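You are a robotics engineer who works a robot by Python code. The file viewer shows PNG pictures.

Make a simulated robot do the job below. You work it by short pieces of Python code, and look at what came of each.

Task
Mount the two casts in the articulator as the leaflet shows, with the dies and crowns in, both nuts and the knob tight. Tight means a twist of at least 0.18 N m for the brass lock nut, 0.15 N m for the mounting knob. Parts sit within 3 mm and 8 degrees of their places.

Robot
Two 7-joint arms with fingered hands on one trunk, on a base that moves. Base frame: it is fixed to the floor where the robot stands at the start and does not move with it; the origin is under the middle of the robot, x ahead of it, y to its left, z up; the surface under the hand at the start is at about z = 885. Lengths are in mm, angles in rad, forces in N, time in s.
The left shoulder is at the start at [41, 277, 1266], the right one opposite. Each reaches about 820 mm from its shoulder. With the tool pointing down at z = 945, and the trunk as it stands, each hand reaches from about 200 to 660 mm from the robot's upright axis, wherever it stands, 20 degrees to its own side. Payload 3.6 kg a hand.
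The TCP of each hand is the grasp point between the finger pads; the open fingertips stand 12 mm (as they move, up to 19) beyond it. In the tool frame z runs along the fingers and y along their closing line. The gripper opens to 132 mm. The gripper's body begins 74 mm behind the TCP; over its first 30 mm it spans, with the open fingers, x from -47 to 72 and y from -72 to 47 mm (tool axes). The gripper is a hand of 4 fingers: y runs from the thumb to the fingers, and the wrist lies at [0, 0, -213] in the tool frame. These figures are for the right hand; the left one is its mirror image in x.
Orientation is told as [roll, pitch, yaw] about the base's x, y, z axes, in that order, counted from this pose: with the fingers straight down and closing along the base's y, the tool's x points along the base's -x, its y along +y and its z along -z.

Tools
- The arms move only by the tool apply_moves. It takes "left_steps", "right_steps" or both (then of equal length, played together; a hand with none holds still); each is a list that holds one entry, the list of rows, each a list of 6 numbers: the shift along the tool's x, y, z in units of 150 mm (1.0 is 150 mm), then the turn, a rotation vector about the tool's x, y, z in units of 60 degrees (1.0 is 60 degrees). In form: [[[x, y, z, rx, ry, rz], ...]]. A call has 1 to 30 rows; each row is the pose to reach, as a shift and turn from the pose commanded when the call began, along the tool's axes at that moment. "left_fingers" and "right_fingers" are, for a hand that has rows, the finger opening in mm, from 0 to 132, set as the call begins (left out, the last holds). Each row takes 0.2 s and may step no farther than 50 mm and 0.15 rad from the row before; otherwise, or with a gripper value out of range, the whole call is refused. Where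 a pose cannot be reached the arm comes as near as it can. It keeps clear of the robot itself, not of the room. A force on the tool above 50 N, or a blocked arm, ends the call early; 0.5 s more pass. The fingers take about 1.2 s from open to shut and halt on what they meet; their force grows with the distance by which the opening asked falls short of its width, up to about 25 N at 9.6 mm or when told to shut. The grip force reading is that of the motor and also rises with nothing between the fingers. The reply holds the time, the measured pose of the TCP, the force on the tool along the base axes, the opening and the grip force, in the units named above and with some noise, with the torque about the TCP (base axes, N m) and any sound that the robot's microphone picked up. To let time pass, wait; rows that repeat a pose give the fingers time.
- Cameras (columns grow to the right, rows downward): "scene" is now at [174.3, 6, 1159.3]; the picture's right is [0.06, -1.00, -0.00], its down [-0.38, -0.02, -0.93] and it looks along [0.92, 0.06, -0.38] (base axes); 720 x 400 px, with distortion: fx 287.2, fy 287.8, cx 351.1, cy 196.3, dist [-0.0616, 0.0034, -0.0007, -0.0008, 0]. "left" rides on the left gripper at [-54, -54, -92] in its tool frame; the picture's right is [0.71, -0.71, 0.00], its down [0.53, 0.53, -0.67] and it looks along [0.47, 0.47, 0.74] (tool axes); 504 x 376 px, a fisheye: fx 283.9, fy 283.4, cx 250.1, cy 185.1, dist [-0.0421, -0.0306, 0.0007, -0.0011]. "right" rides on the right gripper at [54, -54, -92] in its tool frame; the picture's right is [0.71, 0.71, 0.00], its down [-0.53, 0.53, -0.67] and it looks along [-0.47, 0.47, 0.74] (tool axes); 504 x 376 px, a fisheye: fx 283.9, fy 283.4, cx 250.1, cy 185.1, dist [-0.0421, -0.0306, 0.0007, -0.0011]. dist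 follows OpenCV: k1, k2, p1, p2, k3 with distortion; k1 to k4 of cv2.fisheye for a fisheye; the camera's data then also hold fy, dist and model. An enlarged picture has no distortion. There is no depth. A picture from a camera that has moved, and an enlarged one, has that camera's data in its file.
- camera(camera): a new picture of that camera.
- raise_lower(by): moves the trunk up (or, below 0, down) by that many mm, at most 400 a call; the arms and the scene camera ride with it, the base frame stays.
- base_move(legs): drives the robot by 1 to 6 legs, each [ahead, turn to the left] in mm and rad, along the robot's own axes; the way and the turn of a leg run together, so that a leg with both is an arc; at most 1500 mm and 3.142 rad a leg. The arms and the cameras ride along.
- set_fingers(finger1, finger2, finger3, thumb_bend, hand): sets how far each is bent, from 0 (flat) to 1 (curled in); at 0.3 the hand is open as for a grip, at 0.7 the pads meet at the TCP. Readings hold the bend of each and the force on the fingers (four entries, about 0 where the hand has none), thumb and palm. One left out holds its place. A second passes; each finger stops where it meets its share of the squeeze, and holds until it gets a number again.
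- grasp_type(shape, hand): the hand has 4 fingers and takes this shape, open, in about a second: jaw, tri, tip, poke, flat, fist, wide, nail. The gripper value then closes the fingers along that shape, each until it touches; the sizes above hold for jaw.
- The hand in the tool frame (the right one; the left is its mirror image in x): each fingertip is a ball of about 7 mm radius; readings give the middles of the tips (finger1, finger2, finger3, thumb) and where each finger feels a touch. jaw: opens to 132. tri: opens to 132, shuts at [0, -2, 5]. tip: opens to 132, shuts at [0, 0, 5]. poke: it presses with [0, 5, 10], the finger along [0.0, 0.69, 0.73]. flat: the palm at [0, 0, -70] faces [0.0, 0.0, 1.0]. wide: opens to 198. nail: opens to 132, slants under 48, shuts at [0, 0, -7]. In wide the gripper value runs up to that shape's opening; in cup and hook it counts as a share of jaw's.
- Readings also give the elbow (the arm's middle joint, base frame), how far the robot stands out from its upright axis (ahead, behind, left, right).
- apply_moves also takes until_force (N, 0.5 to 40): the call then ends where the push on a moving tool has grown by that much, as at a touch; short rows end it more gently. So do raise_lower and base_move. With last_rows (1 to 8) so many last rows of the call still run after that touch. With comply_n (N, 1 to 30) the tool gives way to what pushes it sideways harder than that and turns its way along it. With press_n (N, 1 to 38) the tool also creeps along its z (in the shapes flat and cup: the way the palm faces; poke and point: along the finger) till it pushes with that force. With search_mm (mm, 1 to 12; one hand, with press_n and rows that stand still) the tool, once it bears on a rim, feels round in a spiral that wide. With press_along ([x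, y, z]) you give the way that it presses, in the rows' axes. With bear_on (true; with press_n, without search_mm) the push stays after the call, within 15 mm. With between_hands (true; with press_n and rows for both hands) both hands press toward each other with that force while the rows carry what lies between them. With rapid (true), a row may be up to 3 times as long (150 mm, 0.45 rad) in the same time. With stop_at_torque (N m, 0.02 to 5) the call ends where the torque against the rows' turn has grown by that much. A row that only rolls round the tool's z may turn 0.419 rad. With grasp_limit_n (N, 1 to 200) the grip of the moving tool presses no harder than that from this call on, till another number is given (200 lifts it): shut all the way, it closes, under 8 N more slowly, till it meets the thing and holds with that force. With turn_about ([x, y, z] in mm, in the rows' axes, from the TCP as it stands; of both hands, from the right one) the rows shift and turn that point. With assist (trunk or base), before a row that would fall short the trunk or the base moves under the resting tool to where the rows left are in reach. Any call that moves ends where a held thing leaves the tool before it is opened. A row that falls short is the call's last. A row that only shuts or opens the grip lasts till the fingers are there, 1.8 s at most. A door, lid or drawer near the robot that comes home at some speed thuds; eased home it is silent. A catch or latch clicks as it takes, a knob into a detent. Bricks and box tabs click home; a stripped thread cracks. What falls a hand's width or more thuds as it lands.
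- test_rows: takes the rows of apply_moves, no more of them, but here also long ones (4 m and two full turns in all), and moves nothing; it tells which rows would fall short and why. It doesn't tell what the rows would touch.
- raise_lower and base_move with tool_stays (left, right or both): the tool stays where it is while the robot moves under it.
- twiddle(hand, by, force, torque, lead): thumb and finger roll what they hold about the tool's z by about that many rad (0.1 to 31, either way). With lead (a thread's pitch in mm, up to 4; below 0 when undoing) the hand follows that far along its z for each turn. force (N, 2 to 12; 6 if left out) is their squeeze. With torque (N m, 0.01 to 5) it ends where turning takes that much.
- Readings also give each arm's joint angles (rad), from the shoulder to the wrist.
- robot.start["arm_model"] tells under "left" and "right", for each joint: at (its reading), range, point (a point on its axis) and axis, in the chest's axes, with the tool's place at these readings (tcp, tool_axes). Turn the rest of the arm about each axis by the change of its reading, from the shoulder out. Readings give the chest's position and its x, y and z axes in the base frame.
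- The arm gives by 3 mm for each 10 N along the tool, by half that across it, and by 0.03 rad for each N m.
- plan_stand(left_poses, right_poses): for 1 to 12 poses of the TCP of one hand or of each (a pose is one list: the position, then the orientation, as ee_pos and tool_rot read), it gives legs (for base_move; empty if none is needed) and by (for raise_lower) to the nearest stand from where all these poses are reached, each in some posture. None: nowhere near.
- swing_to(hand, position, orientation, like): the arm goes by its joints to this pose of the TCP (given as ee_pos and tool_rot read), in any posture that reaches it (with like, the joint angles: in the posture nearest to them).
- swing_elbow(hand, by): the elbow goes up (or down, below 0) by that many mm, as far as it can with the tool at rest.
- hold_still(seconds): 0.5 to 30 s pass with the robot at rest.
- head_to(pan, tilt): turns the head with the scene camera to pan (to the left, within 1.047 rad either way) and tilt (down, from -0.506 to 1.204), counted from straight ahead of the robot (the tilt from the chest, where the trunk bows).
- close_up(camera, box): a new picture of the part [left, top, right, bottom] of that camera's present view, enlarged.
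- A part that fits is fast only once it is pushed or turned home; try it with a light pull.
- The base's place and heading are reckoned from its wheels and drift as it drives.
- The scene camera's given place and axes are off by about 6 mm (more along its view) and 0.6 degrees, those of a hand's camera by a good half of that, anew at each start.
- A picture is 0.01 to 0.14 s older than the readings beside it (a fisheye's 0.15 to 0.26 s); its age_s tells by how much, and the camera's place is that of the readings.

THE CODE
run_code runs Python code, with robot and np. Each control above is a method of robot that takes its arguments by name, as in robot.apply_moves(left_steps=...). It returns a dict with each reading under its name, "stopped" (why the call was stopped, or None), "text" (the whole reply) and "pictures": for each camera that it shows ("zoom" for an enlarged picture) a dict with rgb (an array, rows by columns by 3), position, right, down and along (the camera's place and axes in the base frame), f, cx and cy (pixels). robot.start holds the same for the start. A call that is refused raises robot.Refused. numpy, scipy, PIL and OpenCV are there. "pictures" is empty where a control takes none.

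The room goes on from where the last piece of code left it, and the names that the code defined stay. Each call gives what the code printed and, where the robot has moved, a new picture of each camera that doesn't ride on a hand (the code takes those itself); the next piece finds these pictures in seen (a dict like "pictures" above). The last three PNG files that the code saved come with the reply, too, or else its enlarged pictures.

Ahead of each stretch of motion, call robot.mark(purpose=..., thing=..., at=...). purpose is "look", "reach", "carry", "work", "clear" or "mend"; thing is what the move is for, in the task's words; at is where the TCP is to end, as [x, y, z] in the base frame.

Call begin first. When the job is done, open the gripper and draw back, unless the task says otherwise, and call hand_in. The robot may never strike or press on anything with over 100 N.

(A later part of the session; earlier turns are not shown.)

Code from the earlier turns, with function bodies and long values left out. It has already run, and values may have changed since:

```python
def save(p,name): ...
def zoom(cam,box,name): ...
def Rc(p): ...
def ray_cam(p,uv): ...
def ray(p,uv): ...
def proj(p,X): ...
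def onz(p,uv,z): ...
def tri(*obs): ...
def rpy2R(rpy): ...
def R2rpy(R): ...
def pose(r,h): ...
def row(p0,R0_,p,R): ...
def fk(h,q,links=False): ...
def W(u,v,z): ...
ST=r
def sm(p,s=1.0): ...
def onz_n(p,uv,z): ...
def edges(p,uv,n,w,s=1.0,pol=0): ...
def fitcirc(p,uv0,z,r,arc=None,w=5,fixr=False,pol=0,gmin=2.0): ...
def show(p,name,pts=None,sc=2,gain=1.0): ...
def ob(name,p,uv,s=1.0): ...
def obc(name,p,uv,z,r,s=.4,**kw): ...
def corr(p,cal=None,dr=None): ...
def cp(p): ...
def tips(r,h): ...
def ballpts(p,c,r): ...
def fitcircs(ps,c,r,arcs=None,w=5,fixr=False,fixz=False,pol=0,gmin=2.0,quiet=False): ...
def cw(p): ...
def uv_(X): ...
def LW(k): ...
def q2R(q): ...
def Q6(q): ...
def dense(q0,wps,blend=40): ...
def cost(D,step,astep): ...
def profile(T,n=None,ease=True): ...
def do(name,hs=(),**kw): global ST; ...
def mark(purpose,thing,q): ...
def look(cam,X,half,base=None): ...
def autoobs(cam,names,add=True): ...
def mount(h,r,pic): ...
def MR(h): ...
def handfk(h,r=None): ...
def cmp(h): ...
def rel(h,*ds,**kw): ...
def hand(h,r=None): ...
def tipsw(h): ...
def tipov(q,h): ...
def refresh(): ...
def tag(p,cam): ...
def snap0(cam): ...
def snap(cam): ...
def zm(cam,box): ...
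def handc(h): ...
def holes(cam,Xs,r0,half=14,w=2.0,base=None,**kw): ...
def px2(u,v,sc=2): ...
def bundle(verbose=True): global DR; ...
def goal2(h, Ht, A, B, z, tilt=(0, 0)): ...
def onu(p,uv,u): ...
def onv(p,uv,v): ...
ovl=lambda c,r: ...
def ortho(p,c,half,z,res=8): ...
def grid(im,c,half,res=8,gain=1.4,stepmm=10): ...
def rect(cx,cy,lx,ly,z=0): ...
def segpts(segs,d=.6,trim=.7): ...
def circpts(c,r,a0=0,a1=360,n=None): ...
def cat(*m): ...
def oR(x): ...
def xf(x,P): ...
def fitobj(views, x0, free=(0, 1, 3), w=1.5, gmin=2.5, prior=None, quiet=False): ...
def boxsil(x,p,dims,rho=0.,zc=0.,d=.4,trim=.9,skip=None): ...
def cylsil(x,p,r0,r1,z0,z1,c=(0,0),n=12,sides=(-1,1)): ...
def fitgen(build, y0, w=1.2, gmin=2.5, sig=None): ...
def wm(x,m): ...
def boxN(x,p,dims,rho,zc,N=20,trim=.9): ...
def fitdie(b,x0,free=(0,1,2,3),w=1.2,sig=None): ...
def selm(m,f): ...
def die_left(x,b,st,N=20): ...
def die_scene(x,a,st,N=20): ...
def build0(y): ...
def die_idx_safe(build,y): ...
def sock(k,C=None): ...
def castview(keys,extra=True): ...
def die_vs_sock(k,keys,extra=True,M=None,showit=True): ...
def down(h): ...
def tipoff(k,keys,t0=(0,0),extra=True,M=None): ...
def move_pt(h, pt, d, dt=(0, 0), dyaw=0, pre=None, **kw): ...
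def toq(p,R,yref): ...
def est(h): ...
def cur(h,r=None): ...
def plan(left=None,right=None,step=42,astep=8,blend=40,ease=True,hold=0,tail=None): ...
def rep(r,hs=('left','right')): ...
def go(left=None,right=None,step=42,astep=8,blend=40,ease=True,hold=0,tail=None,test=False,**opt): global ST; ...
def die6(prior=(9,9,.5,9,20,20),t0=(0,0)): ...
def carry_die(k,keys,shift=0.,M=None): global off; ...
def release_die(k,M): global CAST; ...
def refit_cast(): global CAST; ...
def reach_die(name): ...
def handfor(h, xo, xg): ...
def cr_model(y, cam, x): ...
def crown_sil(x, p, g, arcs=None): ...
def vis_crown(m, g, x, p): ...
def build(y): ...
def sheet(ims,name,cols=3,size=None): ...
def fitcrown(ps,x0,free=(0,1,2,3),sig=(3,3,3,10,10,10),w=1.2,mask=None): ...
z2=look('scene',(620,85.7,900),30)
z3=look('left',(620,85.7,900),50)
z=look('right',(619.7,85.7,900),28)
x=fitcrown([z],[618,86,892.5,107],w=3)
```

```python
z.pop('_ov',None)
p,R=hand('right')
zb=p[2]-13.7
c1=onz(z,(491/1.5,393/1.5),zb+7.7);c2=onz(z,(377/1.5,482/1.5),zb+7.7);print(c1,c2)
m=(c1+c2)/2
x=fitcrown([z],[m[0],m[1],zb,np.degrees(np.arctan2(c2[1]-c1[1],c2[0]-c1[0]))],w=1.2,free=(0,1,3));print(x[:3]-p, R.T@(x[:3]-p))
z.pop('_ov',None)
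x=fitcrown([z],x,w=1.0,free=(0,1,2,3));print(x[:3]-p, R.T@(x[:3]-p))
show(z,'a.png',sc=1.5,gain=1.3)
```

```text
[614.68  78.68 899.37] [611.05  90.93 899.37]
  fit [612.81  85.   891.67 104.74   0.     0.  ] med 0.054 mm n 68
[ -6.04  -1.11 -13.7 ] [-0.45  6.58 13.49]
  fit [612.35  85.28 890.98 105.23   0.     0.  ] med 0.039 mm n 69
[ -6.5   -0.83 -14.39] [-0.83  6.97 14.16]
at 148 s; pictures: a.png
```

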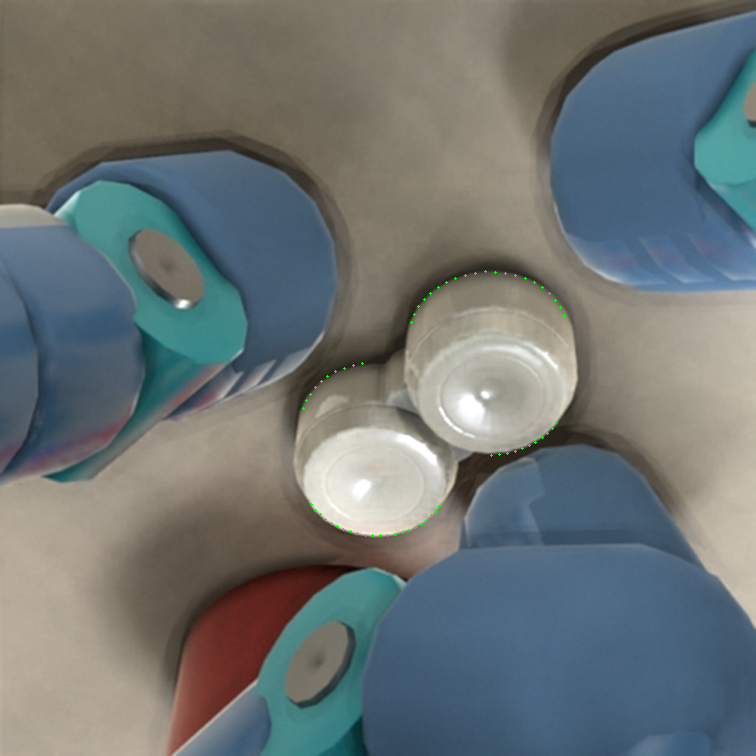

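```python
q=cur('right');q[0]-=6.2;q[1]-=0.8;q[2]+=0.2;q[4]=0.2;q[5]=-0.3
mark('mend','crown pair',q)
r=go(right=[q,q+Q6((0,0,-3))],step=4,blend=1,until_force=1.5,hold=0)
print(ST['right_fingertips'],ST['right_bend'],ST['right_finger forces'],ST.get('right_touch'))
z=look('right',(613,85,900),28);p,R=hand('right')
x=fitcrown([z],[p[0],p[1],p[2]-13.7,105],w=2,free=(0,1,3));print(x[:3]-p, R.T@(x[:3]-p))
show(z,'a.png',sc=1.5,gain=1.3)
```

```text
STOPPED: stopped in row 4 (right hand): the force on the tool changed by as much as was asked; the commanded pose now lies on the row's line, as far along as the tool got
  > right_touch: [-, [0.4, 17.6, 13.1], -, -]
right t=149.7 [613.24  84.19 905.25 105.06   0.23  -0.77] est-cmd [ 0.31 -1.09  2.21 -0.02  0.03 -0.47] F [1.63 0.08 0.2 ] T [0.017, -0.027, 0.0] open 16.7 grip 0.5 [0.2, 1.3, 0.0, 0.0, 0.0, 0.0] j [1.41, 1.414, -1.576, -2.382]
[[26.2, 0.0, 5.0], [0.0, 17.8, 4.6], [16.8, -0.4, -39.2], [-0.4, -18.0, 4.6]] [0.58, 0.63, 1.0, 0.63] [0.2, 1.3, 0.0, 0.0, 0.0, 0.0] [None, [0.4, 17.6, 13.1], None, None]
  fit [612.45  85.47 891.55 104.89   0.     0.  ] med 0.051 mm n 68
[ -0.79   1.28 -13.7 ] [-1.44  0.62 13.69]
at 150 s; pictures: scene, a.png
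```

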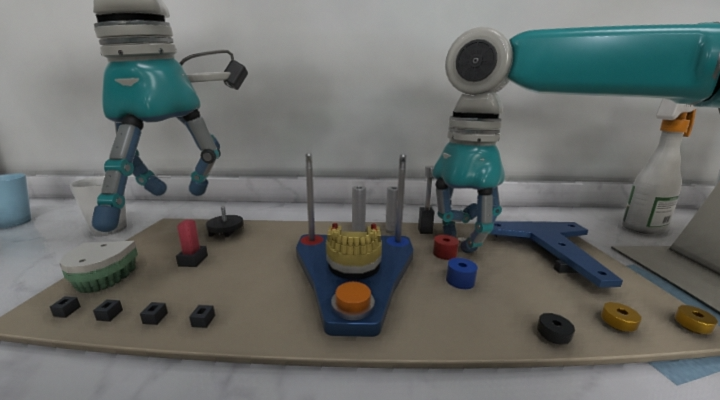

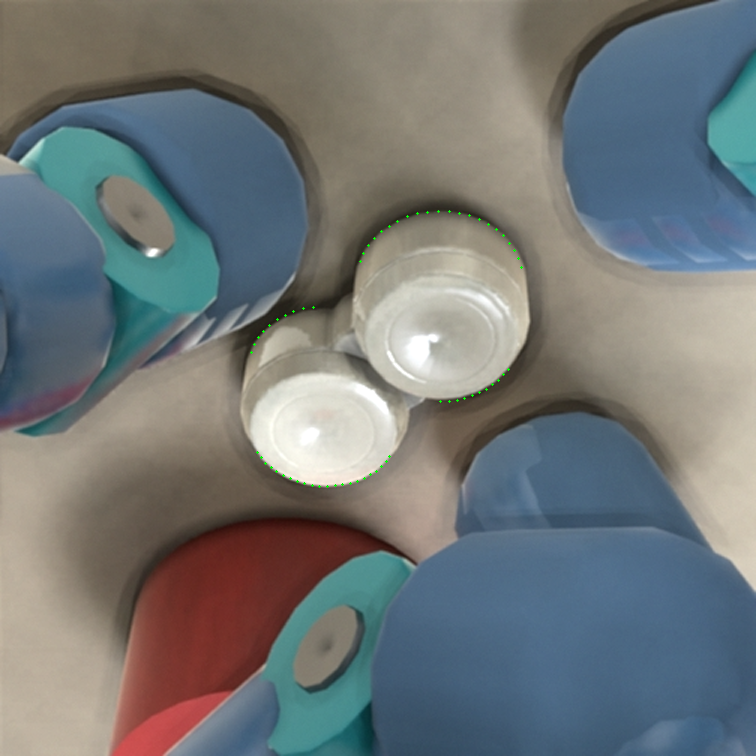

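```python
r=do('set_fingers',('right',),hand='right',finger2=0.695,thumb_bend=0.695)
print(ST['right_fingertips'],ST['right_bend'],ST['right_finger forces'],ST.get('right_touch'))
z=look('right',(613,85,900),28);p,R=hand('right')
show(z,'a.png',sc=1.5,gain=1.3)
```

```text
> right_mean force: [1.29, 0.08, 2.57]
  > right_touch: [-, [1.1, 12.3, 9.3], -, [-0.1, 0.8, 6.3]]
right t=151.0 [613.05  83.75 906.22 105.05   0.25  -0.3 ] est-cmd [-0.19 -0.43  0.97 -0.01  0.02  0.47] F [-0.78 -0.18  0.  ] T [0.024, -0.015, 0.01] open 12.0 grip 0.7 [0.0, 0.7, 0.0, 0.1, 0.4, 0.0] j [1.405, 1.421, -1.581, -2.384]
[[26.2, 0.0, 5.0], [0.4, 16.1, 6.3], [16.8, -0.4, -39.2], [-0.3, -2.4, 1.8]] [0.58, 0.64, 1.0, 0.71] [0.0, 0.7, 0.0, 0.1, 0.4, 0.0] [None, [1.1, 12.3, 9.3], None, [-0.1, 0.8, 6.3]]
at 151 s; pictures: scene, a.png
```

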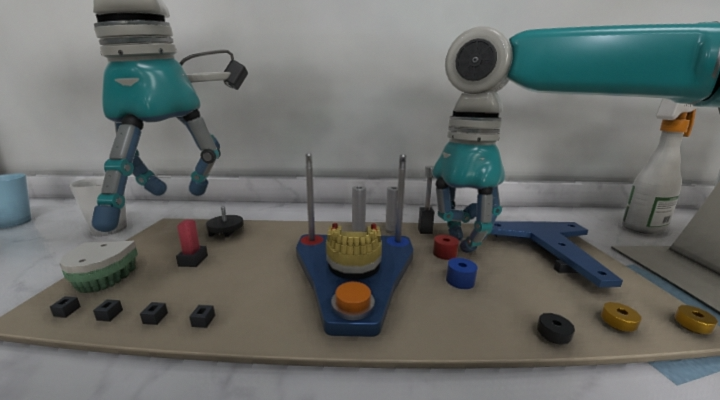

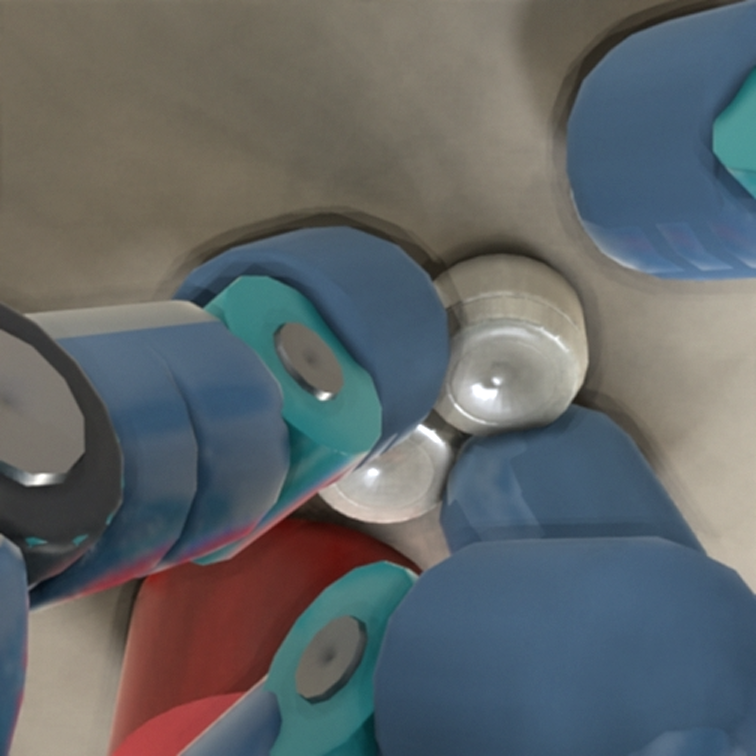

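```python
r=do('set_fingers',('right',),hand='right',finger2=0.635,thumb_bend=0.635)
print(ST['right_fingertips'],ST['right_bend'],ST['right_finger forces'],ST.get('right_touch'))
z=look('right',(613,85,900),28);p,R=hand('right')
def crown_from_px(z,a,b,zb,sc=1.5):
    c1=onz(z,np.array(a)/sc,zb+7.7);c2=onz(z,np.array(b)/sc,zb+7.7);m=(c1+c2)/2
    return [m[0],m[1],zb,np.degrees(np.arctan2(c2[1]-c1[1],c2[0]-c1[0]))]
best=[]
for dy in (0,2,4,6):
    x0=p+R@np.array([-0.5,dy,13.7]);z.pop('_ov',None)
    x=fitcrown([z],[*x0,105],w=1.5,free=(0,1,3));print(R.T@(x[:3]-p))
show(z,'a.png',sc=1.5,gain=1.3)
```

```text
> right_mean force: [-0.07, 0.23, 0.19]
right t=152.3 [613.07  83.71 905.7  105.04   0.27  -0.28] est-cmd [-0.18 -0.48  0.45 -0.02  0.04  0.49] F [-0.27 -0.17  0.  ] T [-0.01, -0.002, -0.03] open 16.6 grip 0.1 [0.0, 0.1, 0.0, 0.1, 0.1, 0.0] j [1.405, 1.421, -1.58, -2.384]
[[26.2, 0.0, 5.0], [0.0, 18.1, 5.1], [16.8, -0.4, -39.2], [0.2, -17.4, 3.5]] [0.58, 0.63, 1.0, 0.62] [0.0, 0.1, 0.0, 0.1, 0.1, 0.0] None
  fit [611.81  83.78 892.01 105.9    0.     0.  ] med 0.055 mm n 40
[-0.36  1.28 13.69]
  fit [609.32  83.13 891.99  98.24   0.     0.  ] med 0.109 mm n 53
[-0.37  3.85 13.69]
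  fit [608.49  82.7  891.98 104.35   0.     0.  ] med 0.062 mm n 68
[-0.17  4.76 13.69]
  fit [608.49  82.71 891.97 104.38   0.     0.  ] med 0.064 mm n 69
[-0.18  4.76 13.71]
at 152 s; pictures: scene, a.png
```

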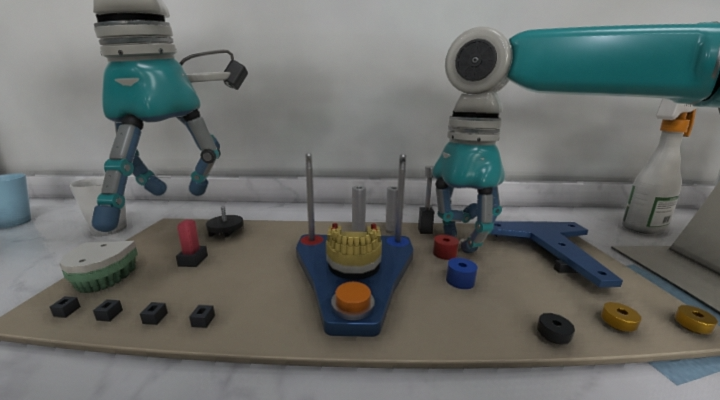

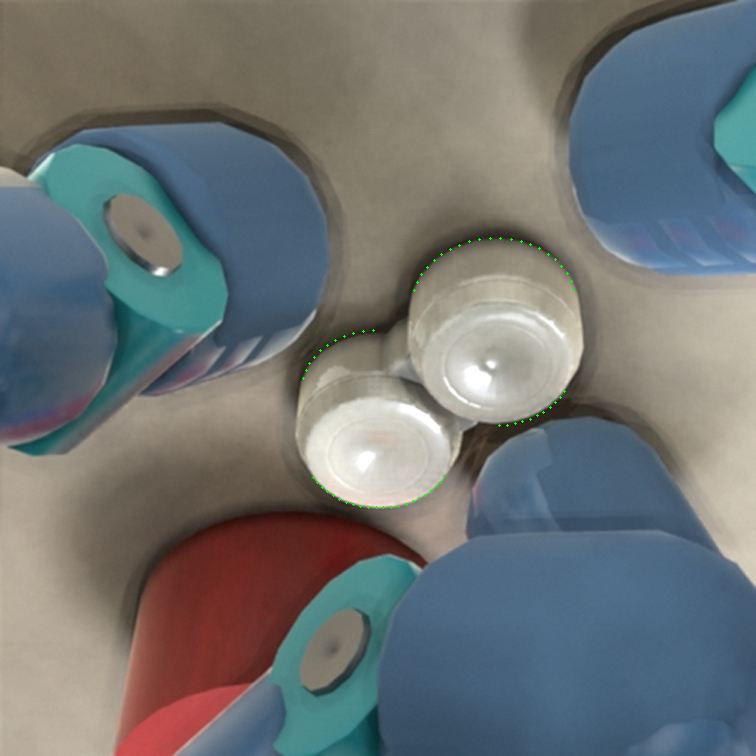

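```python
p,R=hand('right')
q=cur('right');q[0]+=x[0]-p[0];q[1]+=x[1]-p[1];q[2]+=1.3;q[5]=0.0;q[4]=0.2
mark('mend','crown pair',q)
r=go(right=[q],step=6,hold=1,grasp_limit_n=20)
z=look('right',(608.5,82.7,900),28);p,R=hand('right')
x=fitcrown([z],[*(p+R@np.array([0,0,15])),104.4],w=2,free=(0,1,3));z.pop('_ov',None);x=fitcrown([z],x,w=1,free=(0,1,2,3));print(R.T@(x[:3]-p))
print(ST['right_fingertips'],ST['right_bend'],ST['right_finger forces'],ST.get('right_touch'))
show(z,'a.png',sc=1.5,gain=1.3)
```

```text
right t=152.9 [610.5   83.55 906.64 104.98   0.35   0.22] est-cmd [ 1.84  0.35  0.09 -0.08  0.15  0.22] F [-0.3   0.85  0.2 ] T [0.012, -0.007, -0.01] open 17.3 grip 0.0 [0.0, 0.0, 0.0, 0.0, 0.1, 0.1] j [1.41, 1.429, -1.588, -2.382]
  fit [609.86  83.63 891.64 102.16   0.     0.  ] med 0.084 mm n 49
  fit [610.14  83.37 892.09 102.19   0.     0.  ] med 0.074 mm n 47
[ 0.18  0.36 14.55]
[[26.2, 0.0, 5.0], [0.0, 18.1, 5.1], [16.8, -0.4, -39.2], [0.3, -17.7, 4.9]] [0.58, 0.63, 1.0, 0.63] [0.0, 0.0, 0.0, 0.0, 0.1, 0.1] None
at 153 s; pictures: scene, a.png
```

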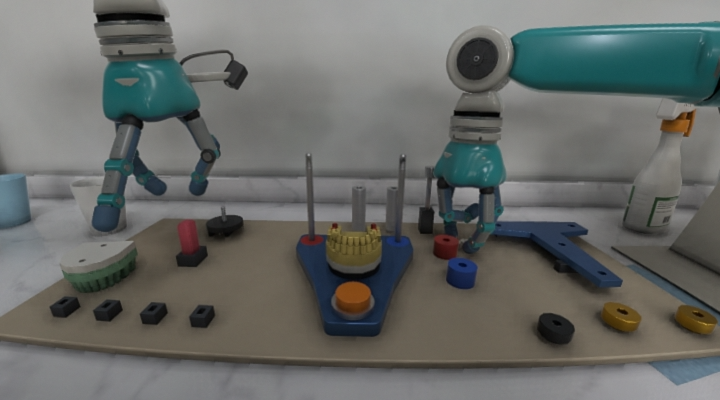

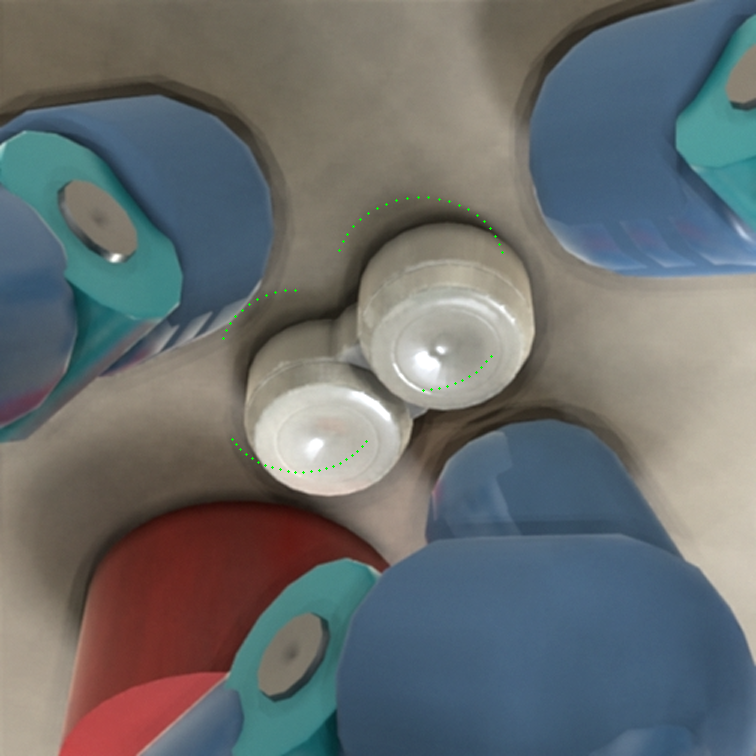

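```python
z.pop('_ov',None);p,R=hand('right')
x0=crown_from_px(z,(447,348),(330,440),p[2]-14.8)
x=fitcrown([z],x0,w=1.2,free=(0,1,3));z.pop('_ov',None);x=fitcrown([z],x,w=1,free=(0,1,2,3));print(R.T@(x[:3]-p),z['raw'].get('age_s'))
show(z,'a.png',sc=1.5,gain=1.3)
```

```text
fit [606.86  82.87 891.84 104.65   0.     0.  ] med 0.044 mm n 68
  fit [606.6   83.03 891.45 104.93   0.     0.  ] med 0.042 mm n 69
[-0.4   3.87 15.2 ] 0.242
at 153 s; pictures: a.png
```

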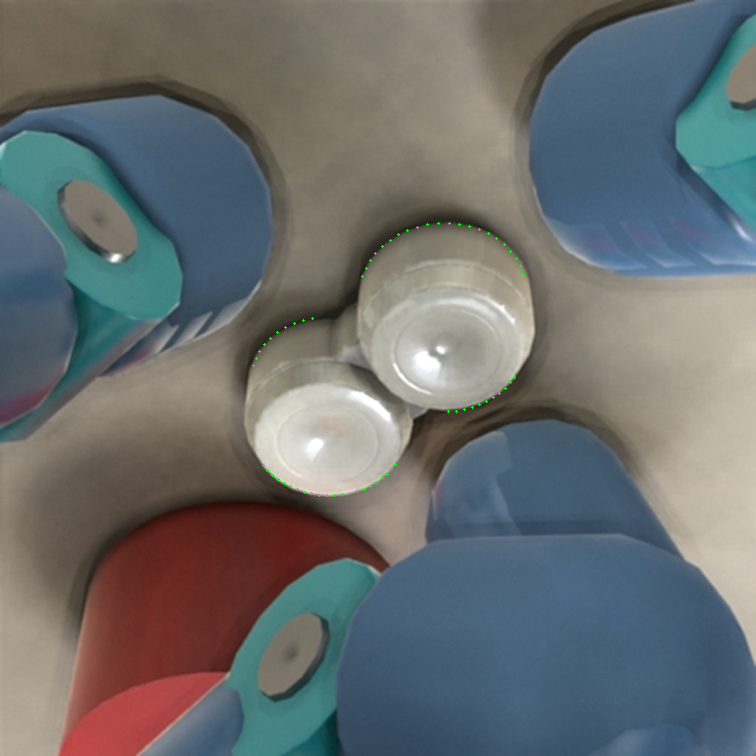

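```python
r=do('set_fingers',('right',),hand='right',finger2=0.655,thumb_bend=0.655)
print(ST['right_fingertips'],ST['right_bend'],ST['right_finger forces'],ST.get('right_touch'))
z=look('right',(608.5,82.7,900),28);p,R=hand('right')
def fitcrown_tool(h,z,cands,yaw):
    p,R=hand(h);best=None
    import io,contextlib
    for c in cands:
        z.pop('_ov',None);b=io.StringIO()
        with contextlib.redirect_stdout(b): x=fitcrown([z],[*(p+R@np.array(c)),yaw],w=1.3,free=(0,1,3))
        t=b.getvalue().split();sc=float(t[-4])/float(t[-1])
        if best is None or sc<best[0]: best=(sc,x)
    z.pop('_ov',None);x=fitcrown([z],best[1],w=1,free=(0,1,2,3));print('in tool',R.T@(x[:3]-p));return x
x=fitcrown_tool('right',z,[(0,d,15) for d in (-2,0,2,4)],104.5)
show(z,'a.png',sc=1.5,gain=1.3)
```

```text
> right_mean force: [-0.07, -0.19, 0.25]
right t=153.8 [610.57  83.39 906.6  104.96   0.25   0.16] est-cmd [ 1.9   0.19  0.05 -0.1   0.05  0.16] F [-0.01 -0.82  0.2 ] T [0.01, 0.002, 0.0] open 15.5 grip 0.0 [0.0, 0.0, 0.0, 0.1, 0.0, 0.1] j [1.41, 1.428, -1.588, -2.382]
[[26.2, 0.0, 5.0], [-0.3, 14.2, 5.5], [16.8, -0.4, -39.2], [-0.3, -15.1, 5.2]] [0.58, 0.65, 1.0, 0.65] [0.0, 0.0, 0.0, 0.1, 0.0, 0.1] None
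  fit [608.24  83.76 891.21 104.78   0.     0.  ] med 0.032 mm n 64
in tool [-0.89  2.13 15.4 ]
at 154 s; pictures: scene, a.png
```

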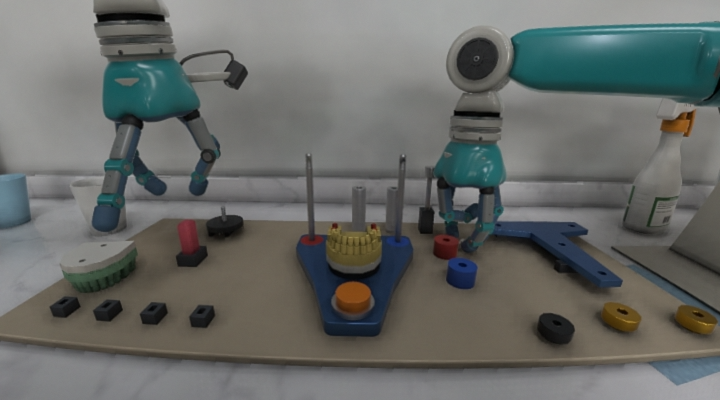

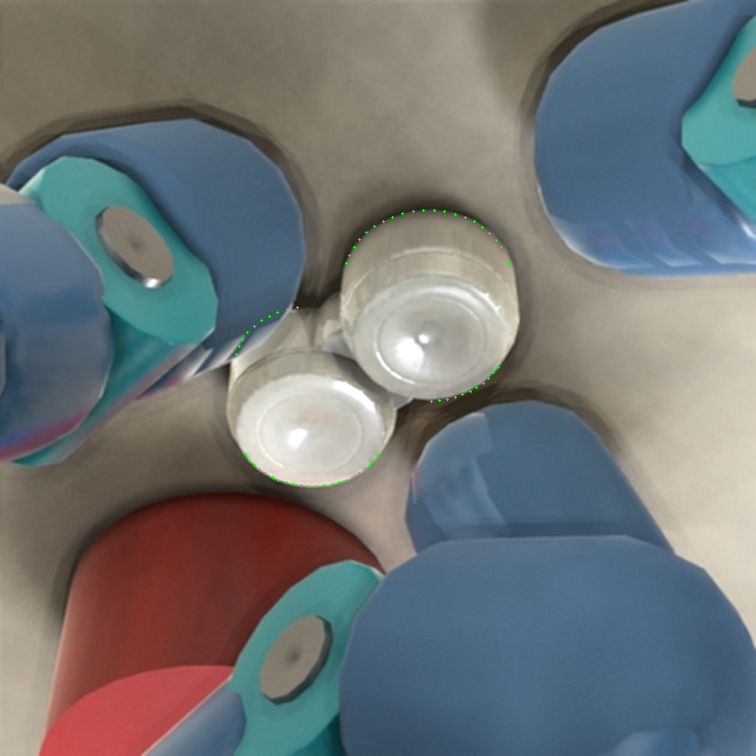

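```python
r=rel('right',(-1.2,0.3,-1.3),hold=1)
print(ST['right_fingertips'],ST['right_bend'],ST['right_finger forces'],ST.get('right_touch'))
r=do('set_fingers',('right',),hand='right',finger2=0.677,thumb_bend=0.672)
print(ST['right_fingertips'],ST['right_bend'],ST['right_finger forces'],ST.get('right_touch'))
z=look('right',(608.5,82.7,900),28);p,R=hand('right')
x=fitcrown_tool('right',z,[(0,d,14.3) for d in (-2,0,2,4)],104.5)
show(z,'a.png',sc=1.5,gain=1.3)
```

```text
right t=154.4 [607.76  84.14 906.75 104.99   0.23   0.14] est-cmd [ 0.3   0.65  1.5  -0.07  0.03  0.14] F [ 0.33 -0.54  0.7 ] T [-0.001, -0.041, 0.01] open 15.5 grip 0.1 [0.1, 0.0, 0.1, 0.0, 0.0, 0.0] j [1.422, 1.428, -1.588, -2.372]
[[26.2, 0.0, 5.0], [-0.3, 14.2, 5.5], [16.8, -0.4, -39.2], [-0.3, -15.1, 5.2]] [0.58, 0.65, 1.0, 0.65] [0.1, 0.0, 0.1, 0.0, 0.0, 0.0] None
  > right_mean force: [0.3, 0.23, -0.11]
right t=155.2 [607.61  83.97 906.27 104.97   0.23   0.19] est-cmd [ 0.15  0.48  1.02 -0.09  0.03  0.19] F [-0.57  0.69  0.4 ] T [0.014, -0.017, -0.01] open 14.0 grip 0.1 [0.0, 0.1, 0.0, 0.0, 0.1, 0.1] j [1.422, 1.428, -1.588, -2.372]
[[26.2, 0.0, 5.0], [0.5, 12.4, 4.5], [16.8, -0.4, -39.2], [-0.5, -12.1, 4.8]] [0.58, 0.67, 1.0, 0.67] [0.0, 0.1, 0.0, 0.0, 0.1, 0.1] None
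  fit [607.27  82.77 891.54 106.33   0.     0.  ] med 0.030 mm n 61
in tool [ 1.14  0.6  14.73]
at 155 s; pictures: scene, a.png
```

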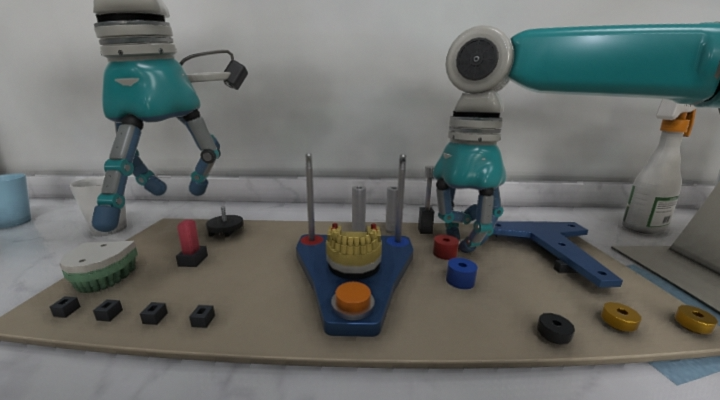

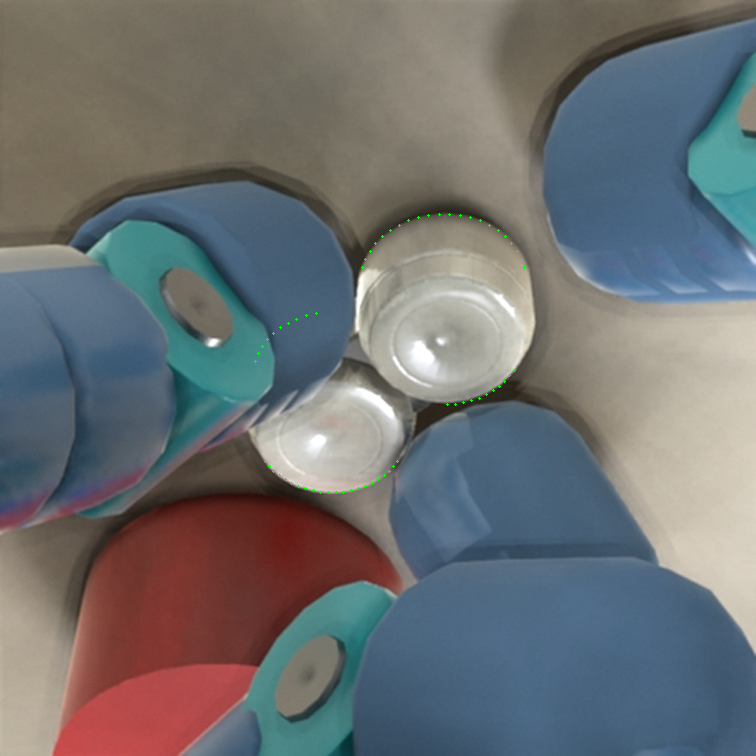

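```python
r=rel('right',(0.2,-0.7,-1.0),hold=2)
print(ST['right_fingertips'],ST['right_bend'],ST['right_finger forces'],ST.get('right_touch'))
z=look('right',(608.5,82.7,900),28);x=fitcrown_tool('right',z,[(0,d,14) for d in (-1,1)],105.5)
if max(ST['right_finger forces'])<0.3:
    r=do('set_fingers',('right',),hand='right',finger2=0.695,thumb_bend=0.692)
    print(ST['right_fingertips'],ST['right_bend'],ST['right_finger forces'],ST.get('right_touch'))
    z=look('right',(608.5,82.7,900),28)
show(z,'a.png',sc=1.5,gain=1.3)
```

```text
> right_mean force: [-0.66, -0.51, 3.06]
  > right_touch: [[26.5, 0.5, 12.5], -, -, [0.8, -11.4, 11.9]]
right t=156.3 [608.01  84.94 905.02 105.03   0.14   0.12] est-cmd [ 0.35  2.15  0.77 -0.03 -0.06  0.12] F [-0.21 -0.87  3.3 ] T [-0.037, -0.019, -0.02] open 13.9 grip 2.1 [2.0, 0.2, 0.0, 0.0, 1.6, 0.0] j [1.419, 1.424, -1.587, -2.374]
[[26.2, 0.0, 5.0], [-0.3, 11.4, 4.5], [16.8, -0.4, -39.2], [-0.5, -12.1, 4.8]] [0.58, 0.68, 1.0, 0.67] [2.0, 0.2, 0.0, 0.0, 1.6, 0.0] [[26.5, 0.5, 12.5], None, None, [0.8, -11.4, 11.9]]
  fit [607.33  84.07 890.98 104.28   0.     0.  ] med 0.028 mm n 60
in tool [ 0.71  0.87 14.04]
at 156 s; pictures: scene, a.png
```

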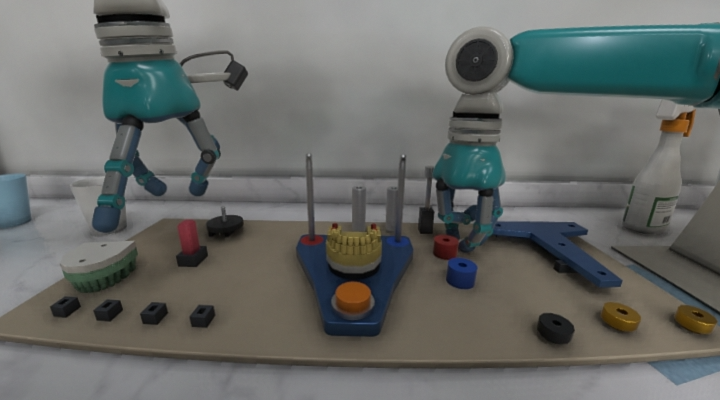

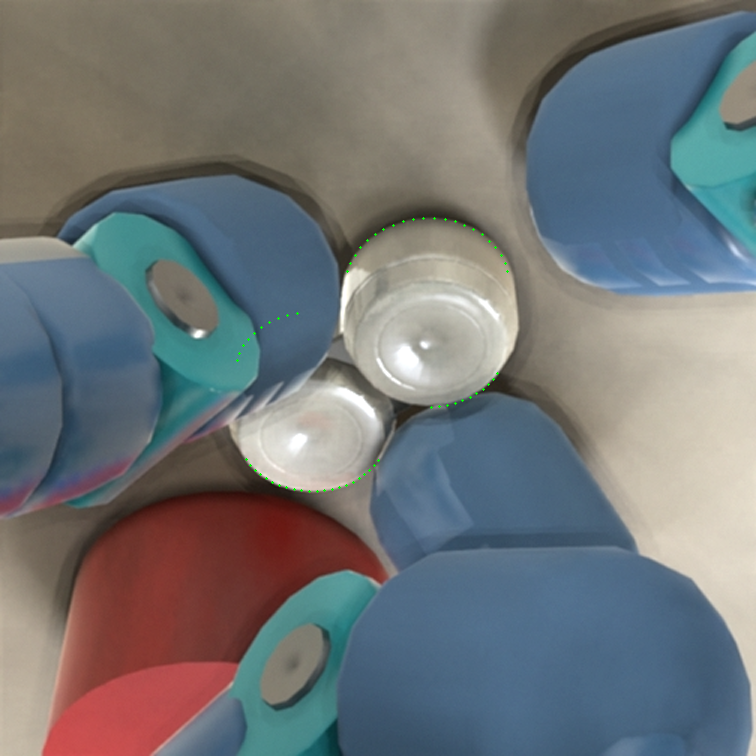

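```python
r=do('set_fingers',('right',),hand='right',finger2=0.695,thumb_bend=0.692)
print(ST['right_fingertips'],ST['right_bend'],ST['right_finger forces'],ST.get('right_touch'))
z=look('right',(608.5,82.7,900),28)
show(z,'a.png',sc=1.5,gain=1.3)
```

```text
> right_mean force: [-0.65, -0.76, 5.29]
  > right_touch: [[26.1, -0.8, 13.3], [-0.4, 5.0, 8.0], -, [0.4, -4.4, 6.7]]
right t=157.6 [607.06  85.09 905.45 105.03   0.21   0.19] est-cmd [-0.61  2.29  1.2  -0.03  0.01  0.19] F [-1.97 -0.36  4.  ] T [-0.085, 0.011, -0.04] open 12.8 grip 4.6 [2.3, 3.7, 0.0, 0.0, 2.5, 0.0] j [1.421, 1.426, -1.588, -2.374]
[[26.7, -0.1, 5.2], [-0.2, 8.8, 5.9], [16.8, -0.4, -39.2], [0.0, -6.8, 2.1]] [0.58, 0.68, 1.0, 0.67] [2.3, 3.7, 0.0, 0.0, 2.5, 0.0] [[26.1, -0.8, 13.3], [-0.4, 5.0, 8.0], None, [0.4, -4.4, 6.7]]
at 158 s; pictures: scene, a.png
```

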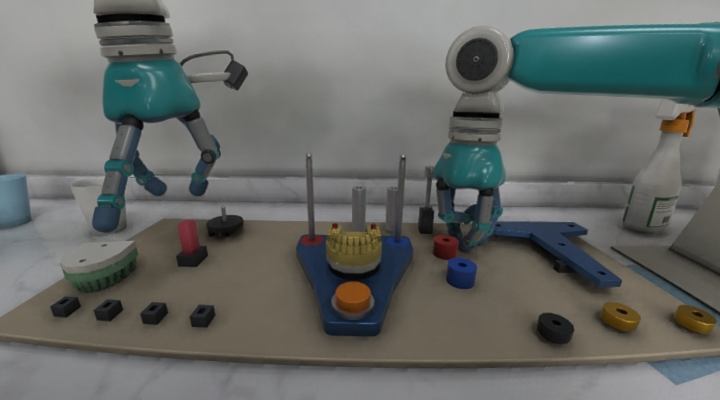

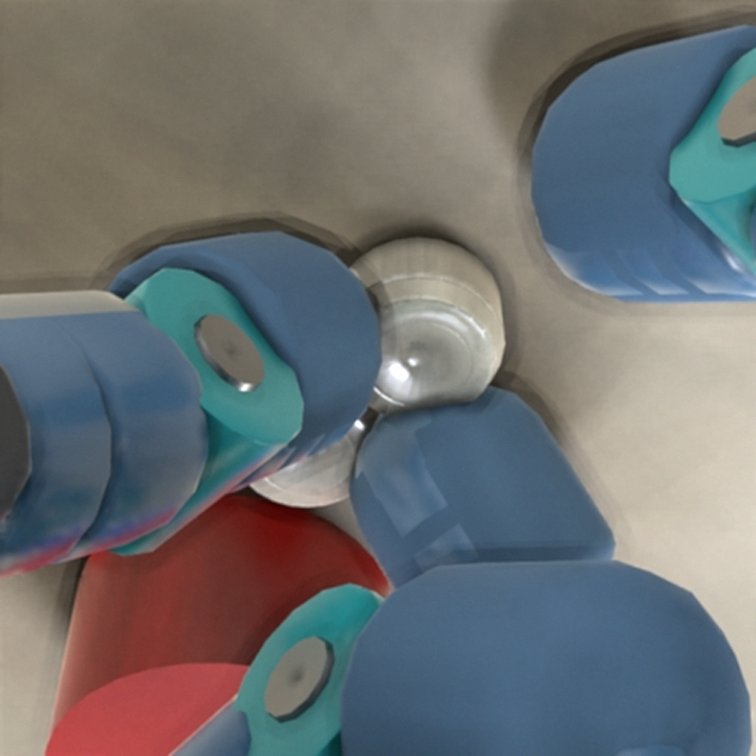

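```python
a=look('left',(540,225,945),42);b=look('scene',(540,225,945),42)
pts=np.array([[539.4,203.8,947.8],[552,203.7,947.8],[539.4,246.4,947.8],[552,246.3,947.8]])
show(a,'a.png',pts,sc=2,gain=1.2);show(b,'b.png',pts,sc=2,gain=1.5)
```

```text
at 158 s; pictures: a.png, b.png
```

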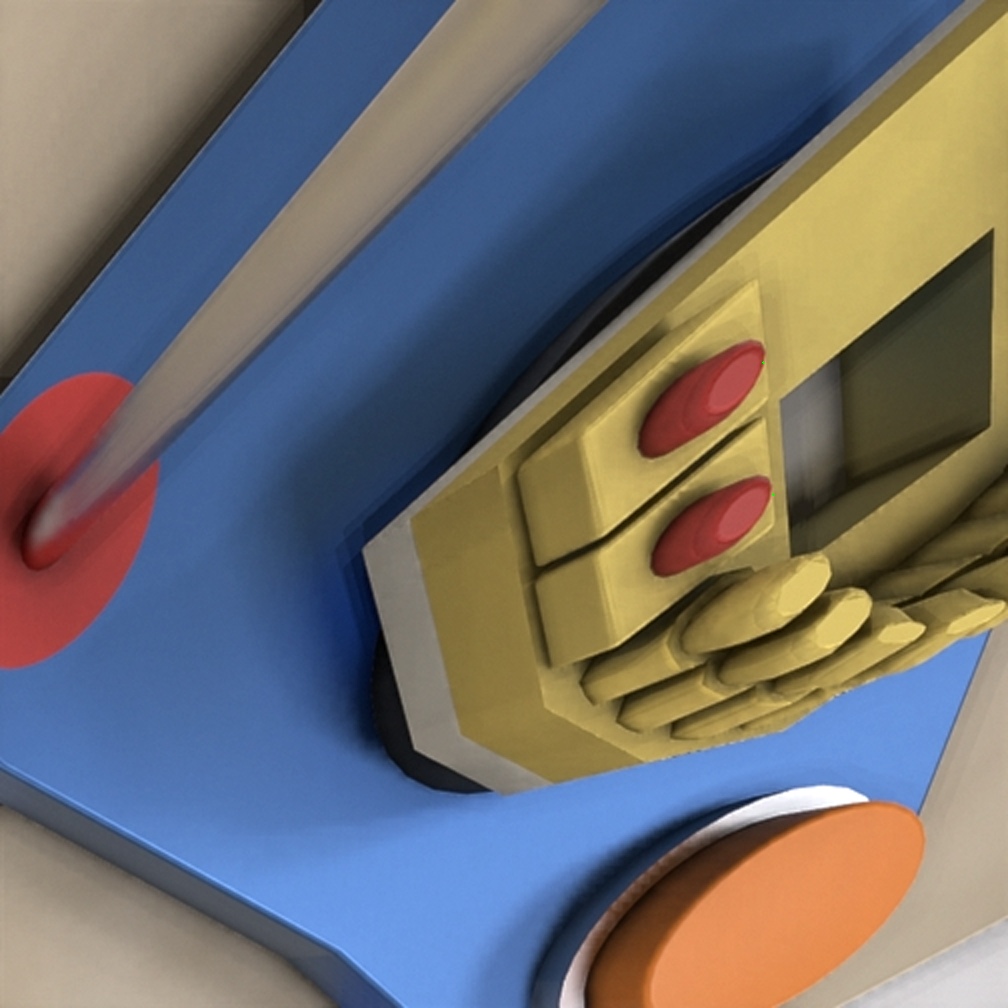

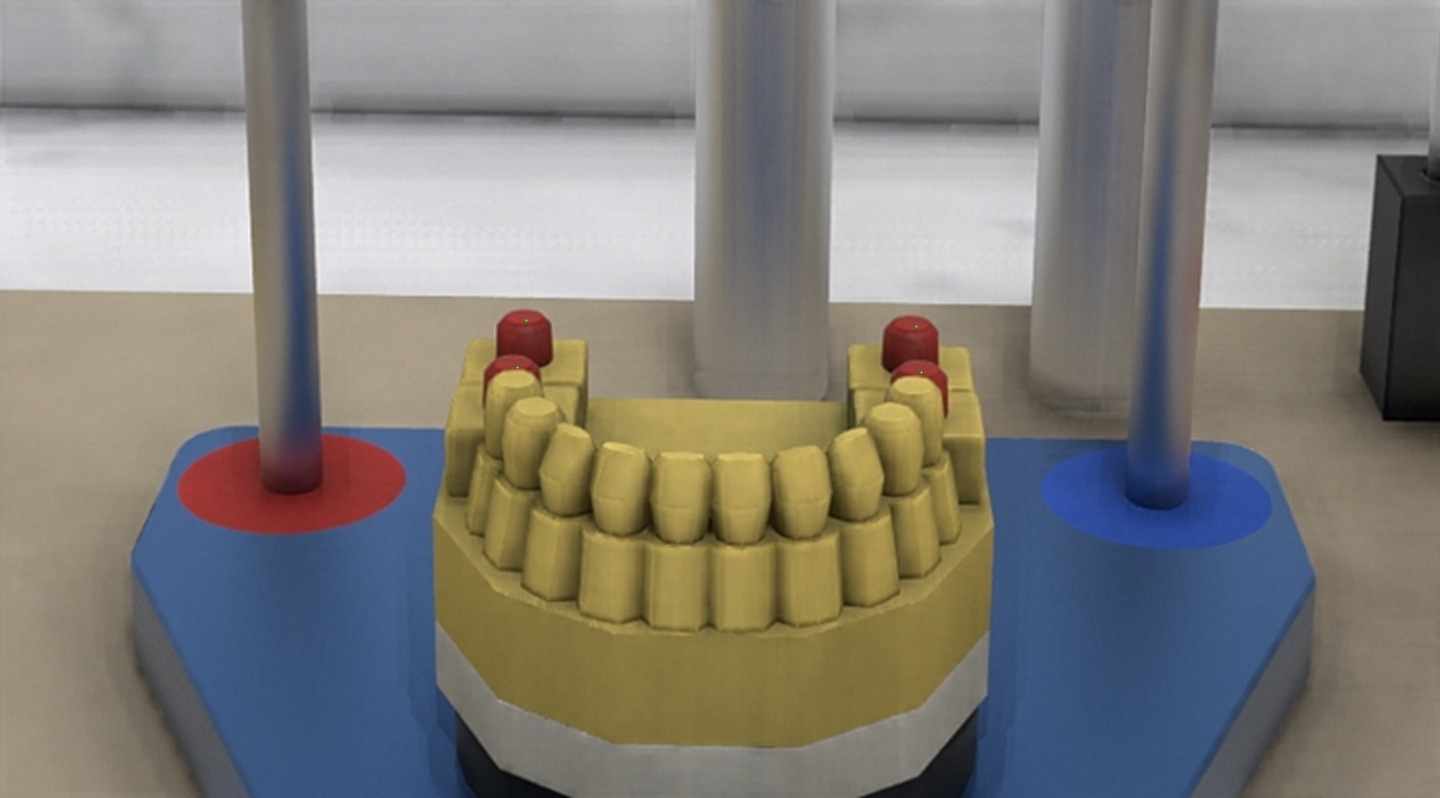

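```python
mark('mend','crown pair',(568,52,906.3))
r=do('set_fingers',('right',),hand='right',finger2=0.668,thumb_bend=0.668)
print(ST['right_fingertips'],ST['right_bend'],ST['right_finger forces'],ST.get('right_touch'))
z=look('right',(608,83,900),28);x=fitcrown_tool('right',z,[(0,d,13.5) for d in (-2,0,2)],104.5)
show(z,'a.png',sc=1.5,gain=1.3)
zz=cur('right')[2]+1.4
go(right=[(600,78,zz,98,0.2,0),(568,52,zz,12,0,0)],step=5,astep=7,blend=8,test=True)
```

```text
> right_mean force: [-2.5, -0.32, 5.81]
  > right_touch: [-, [1.1, 11.9, 13.7], -, [0.0, -4.6, 7.2]]
right t=158.9 [606.02  85.72 907.01 105.04   0.22   0.3 ] est-cmd [-1.64  2.93  2.76 -0.02  0.02  0.3 ] F [-3.42 -0.3   5.  ] T [-0.037, 0.114, -0.01] open 12.9 grip 2.9 [0.0, 5.4, 0.1, 0.0, 0.3, 0.1] j [1.421, 1.429, -1.592, -2.374]
[[26.7, 0.6, 5.6], [-0.1, 11.0, 7.3], [16.8, -0.4, -39.2], [-0.4, -9.6, 4.0]] [0.58, 0.66, 1.0, 0.67] [0.0, 5.4, 0.1, 0.0, 0.3, 0.1] [None, [1.1, 11.9, 13.7], None, [0.0, -4.6, 7.2]]
  fit [607.12  85.75 893.22 109.86   0.     0.  ] med 0.028 mm n 57
in tool [ 0.33 -1.12 13.79]
rows 16 every row is in reach
at 162 s; pictures: scene, a.png
```

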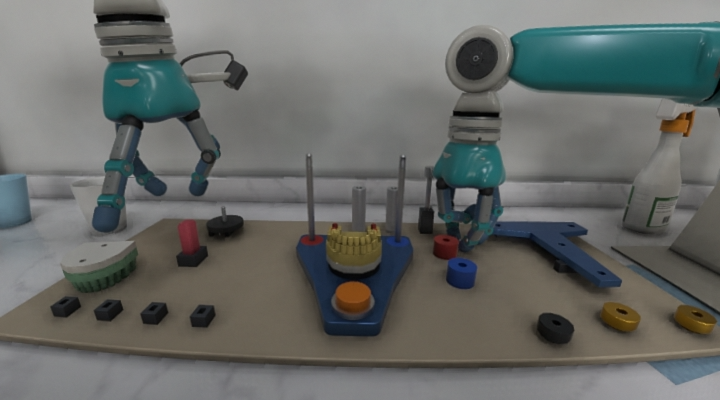

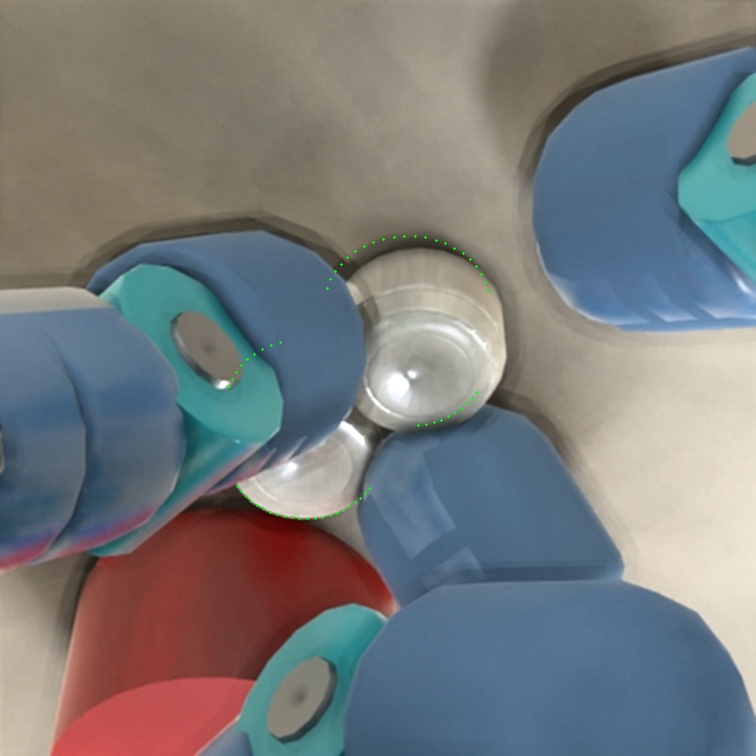

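```python
c=cur('right')
r=go(right=[(c[0],c[1],906.3,105,0.2,0),(597,75,906.3,94,0.2,0)],step=4,astep=4,blend=1,hold=2)
print(ST['right_fingertips'],ST['right_bend'],ST['right_finger forces'],ST.get('right_touch'))
z=look('right',(597,75,900),28);x=fitcrown_tool('right',z,[(0,d,14.5) for d in (-2,0,2)],95)
show(z,'a.png',sc=1.5,gain=1.3)
```

```text
> right_mean force: [-0.01, 0.45, 1.32]
  > right_touch: [-, [-0.4, 4.7, 8.1], -, [0.9, -6.0, 6.8]]
right t=167.8 [598.48  76.68 906.26  93.84  -0.     0.28] est-cmd [ 1.48  1.68 -0.04 -0.16 -0.2   0.28] F [-0.72  0.45  1.1 ] T [-0.017, 0.027, 0.01] open 13.0 grip 1.2 [0.1, 1.0, 0.1, 0.0, 1.4, 0.0] j [1.485, 1.421, -1.602, -2.155]
[[26.7, 0.6, 5.6], [0.1, 8.3, 6.7], [16.8, -0.4, -39.2], [-0.4, -9.9, 4.0]] [0.58, 0.69, 1.0, 0.67] [0.1, 1.0, 0.1, 0.0, 1.4, 0.0] [None, [-0.4, 4.7, 8.1], None, [0.9, -6.0, 6.8]]
  fit [598.22  77.17 891.05  96.55   0.     0.  ] med 0.022 mm n 51
in tool [-0.5   0.14 15.21]
at 168 s; pictures: scene, a.png
```

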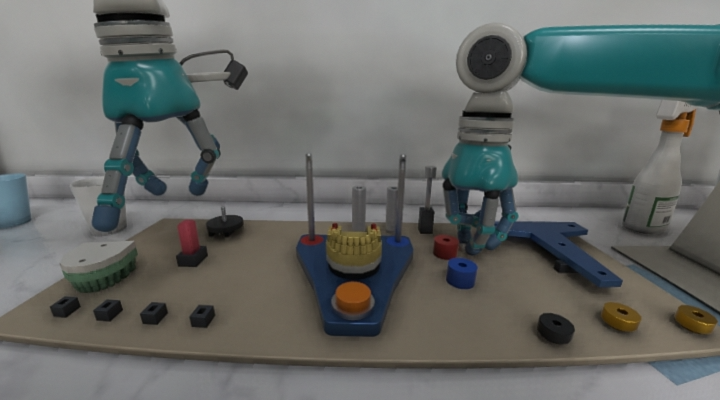

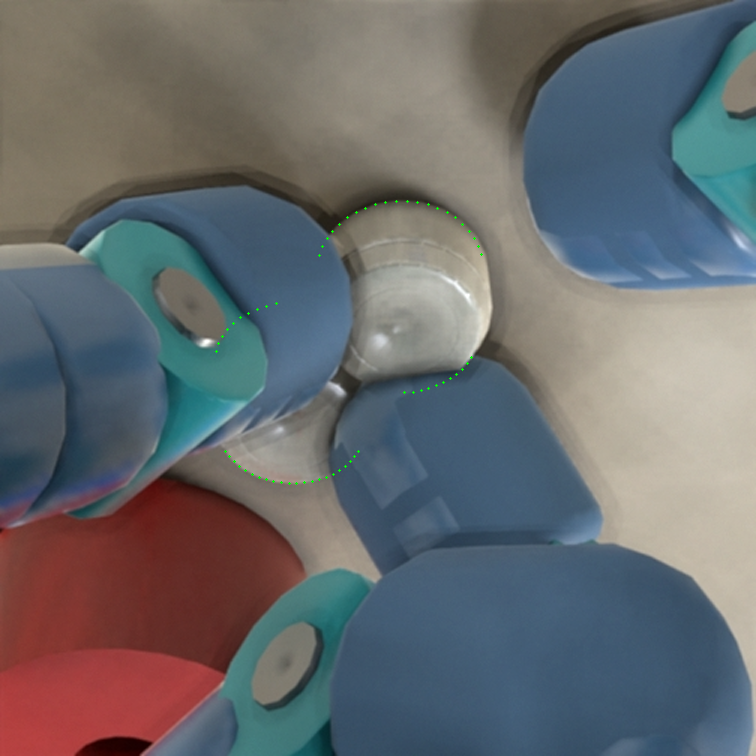

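```python
r=go(right=[(568,52,906.0,12,0,0)],step=4,astep=6.5,hold=2)
print(ST['right_fingertips'],ST['right_bend'],ST['right_finger forces'],ST.get('right_touch'))
z=look('right',(568,52,900),28);x=fitcrown_tool('right',z,[(0,d,14.5) for d in (-2,0,2)],14)
show(z,'a.png',sc=1.5,gain=1.3)
```

```text
> right_mean force: [0.19, -0.05, 0.86]
  > right_touch: [-, [-0.1, 4.9, 7.8], -, [1.9, -5.7, 7.1]]
right t=171.1 [568.6   53.04 906.03  11.93   0.03   0.4 ] est-cmd [ 0.6   1.04  0.03 -0.07  0.03  0.4 ] F [ 0.36 -0.22  0.9 ] T [-0.051, -0.002, -0.03] open 13.0 grip 0.9 [0.1, 1.1, 0.1, 0.1, 0.9, 0.1] j [1.66, 1.386, -1.66, -0.67]
[[26.7, 0.6, 5.6], [0.1, 8.3, 6.7], [16.8, -0.4, -39.2], [0.8, -9.6, 4.1]] [0.58, 0.69, 1.0, 0.67] [0.1, 1.1, 0.1, 0.1, 0.9, 0.1] [None, [-0.1, 4.9, 7.8], None, [1.9, -5.7, 7.1]]
  fit [569.26  53.72 890.81  13.31   0.     0.  ] med 0.037 mm n 55
in tool [-0.88  0.5  15.22]
at 171 s; pictures: scene, a.png
```

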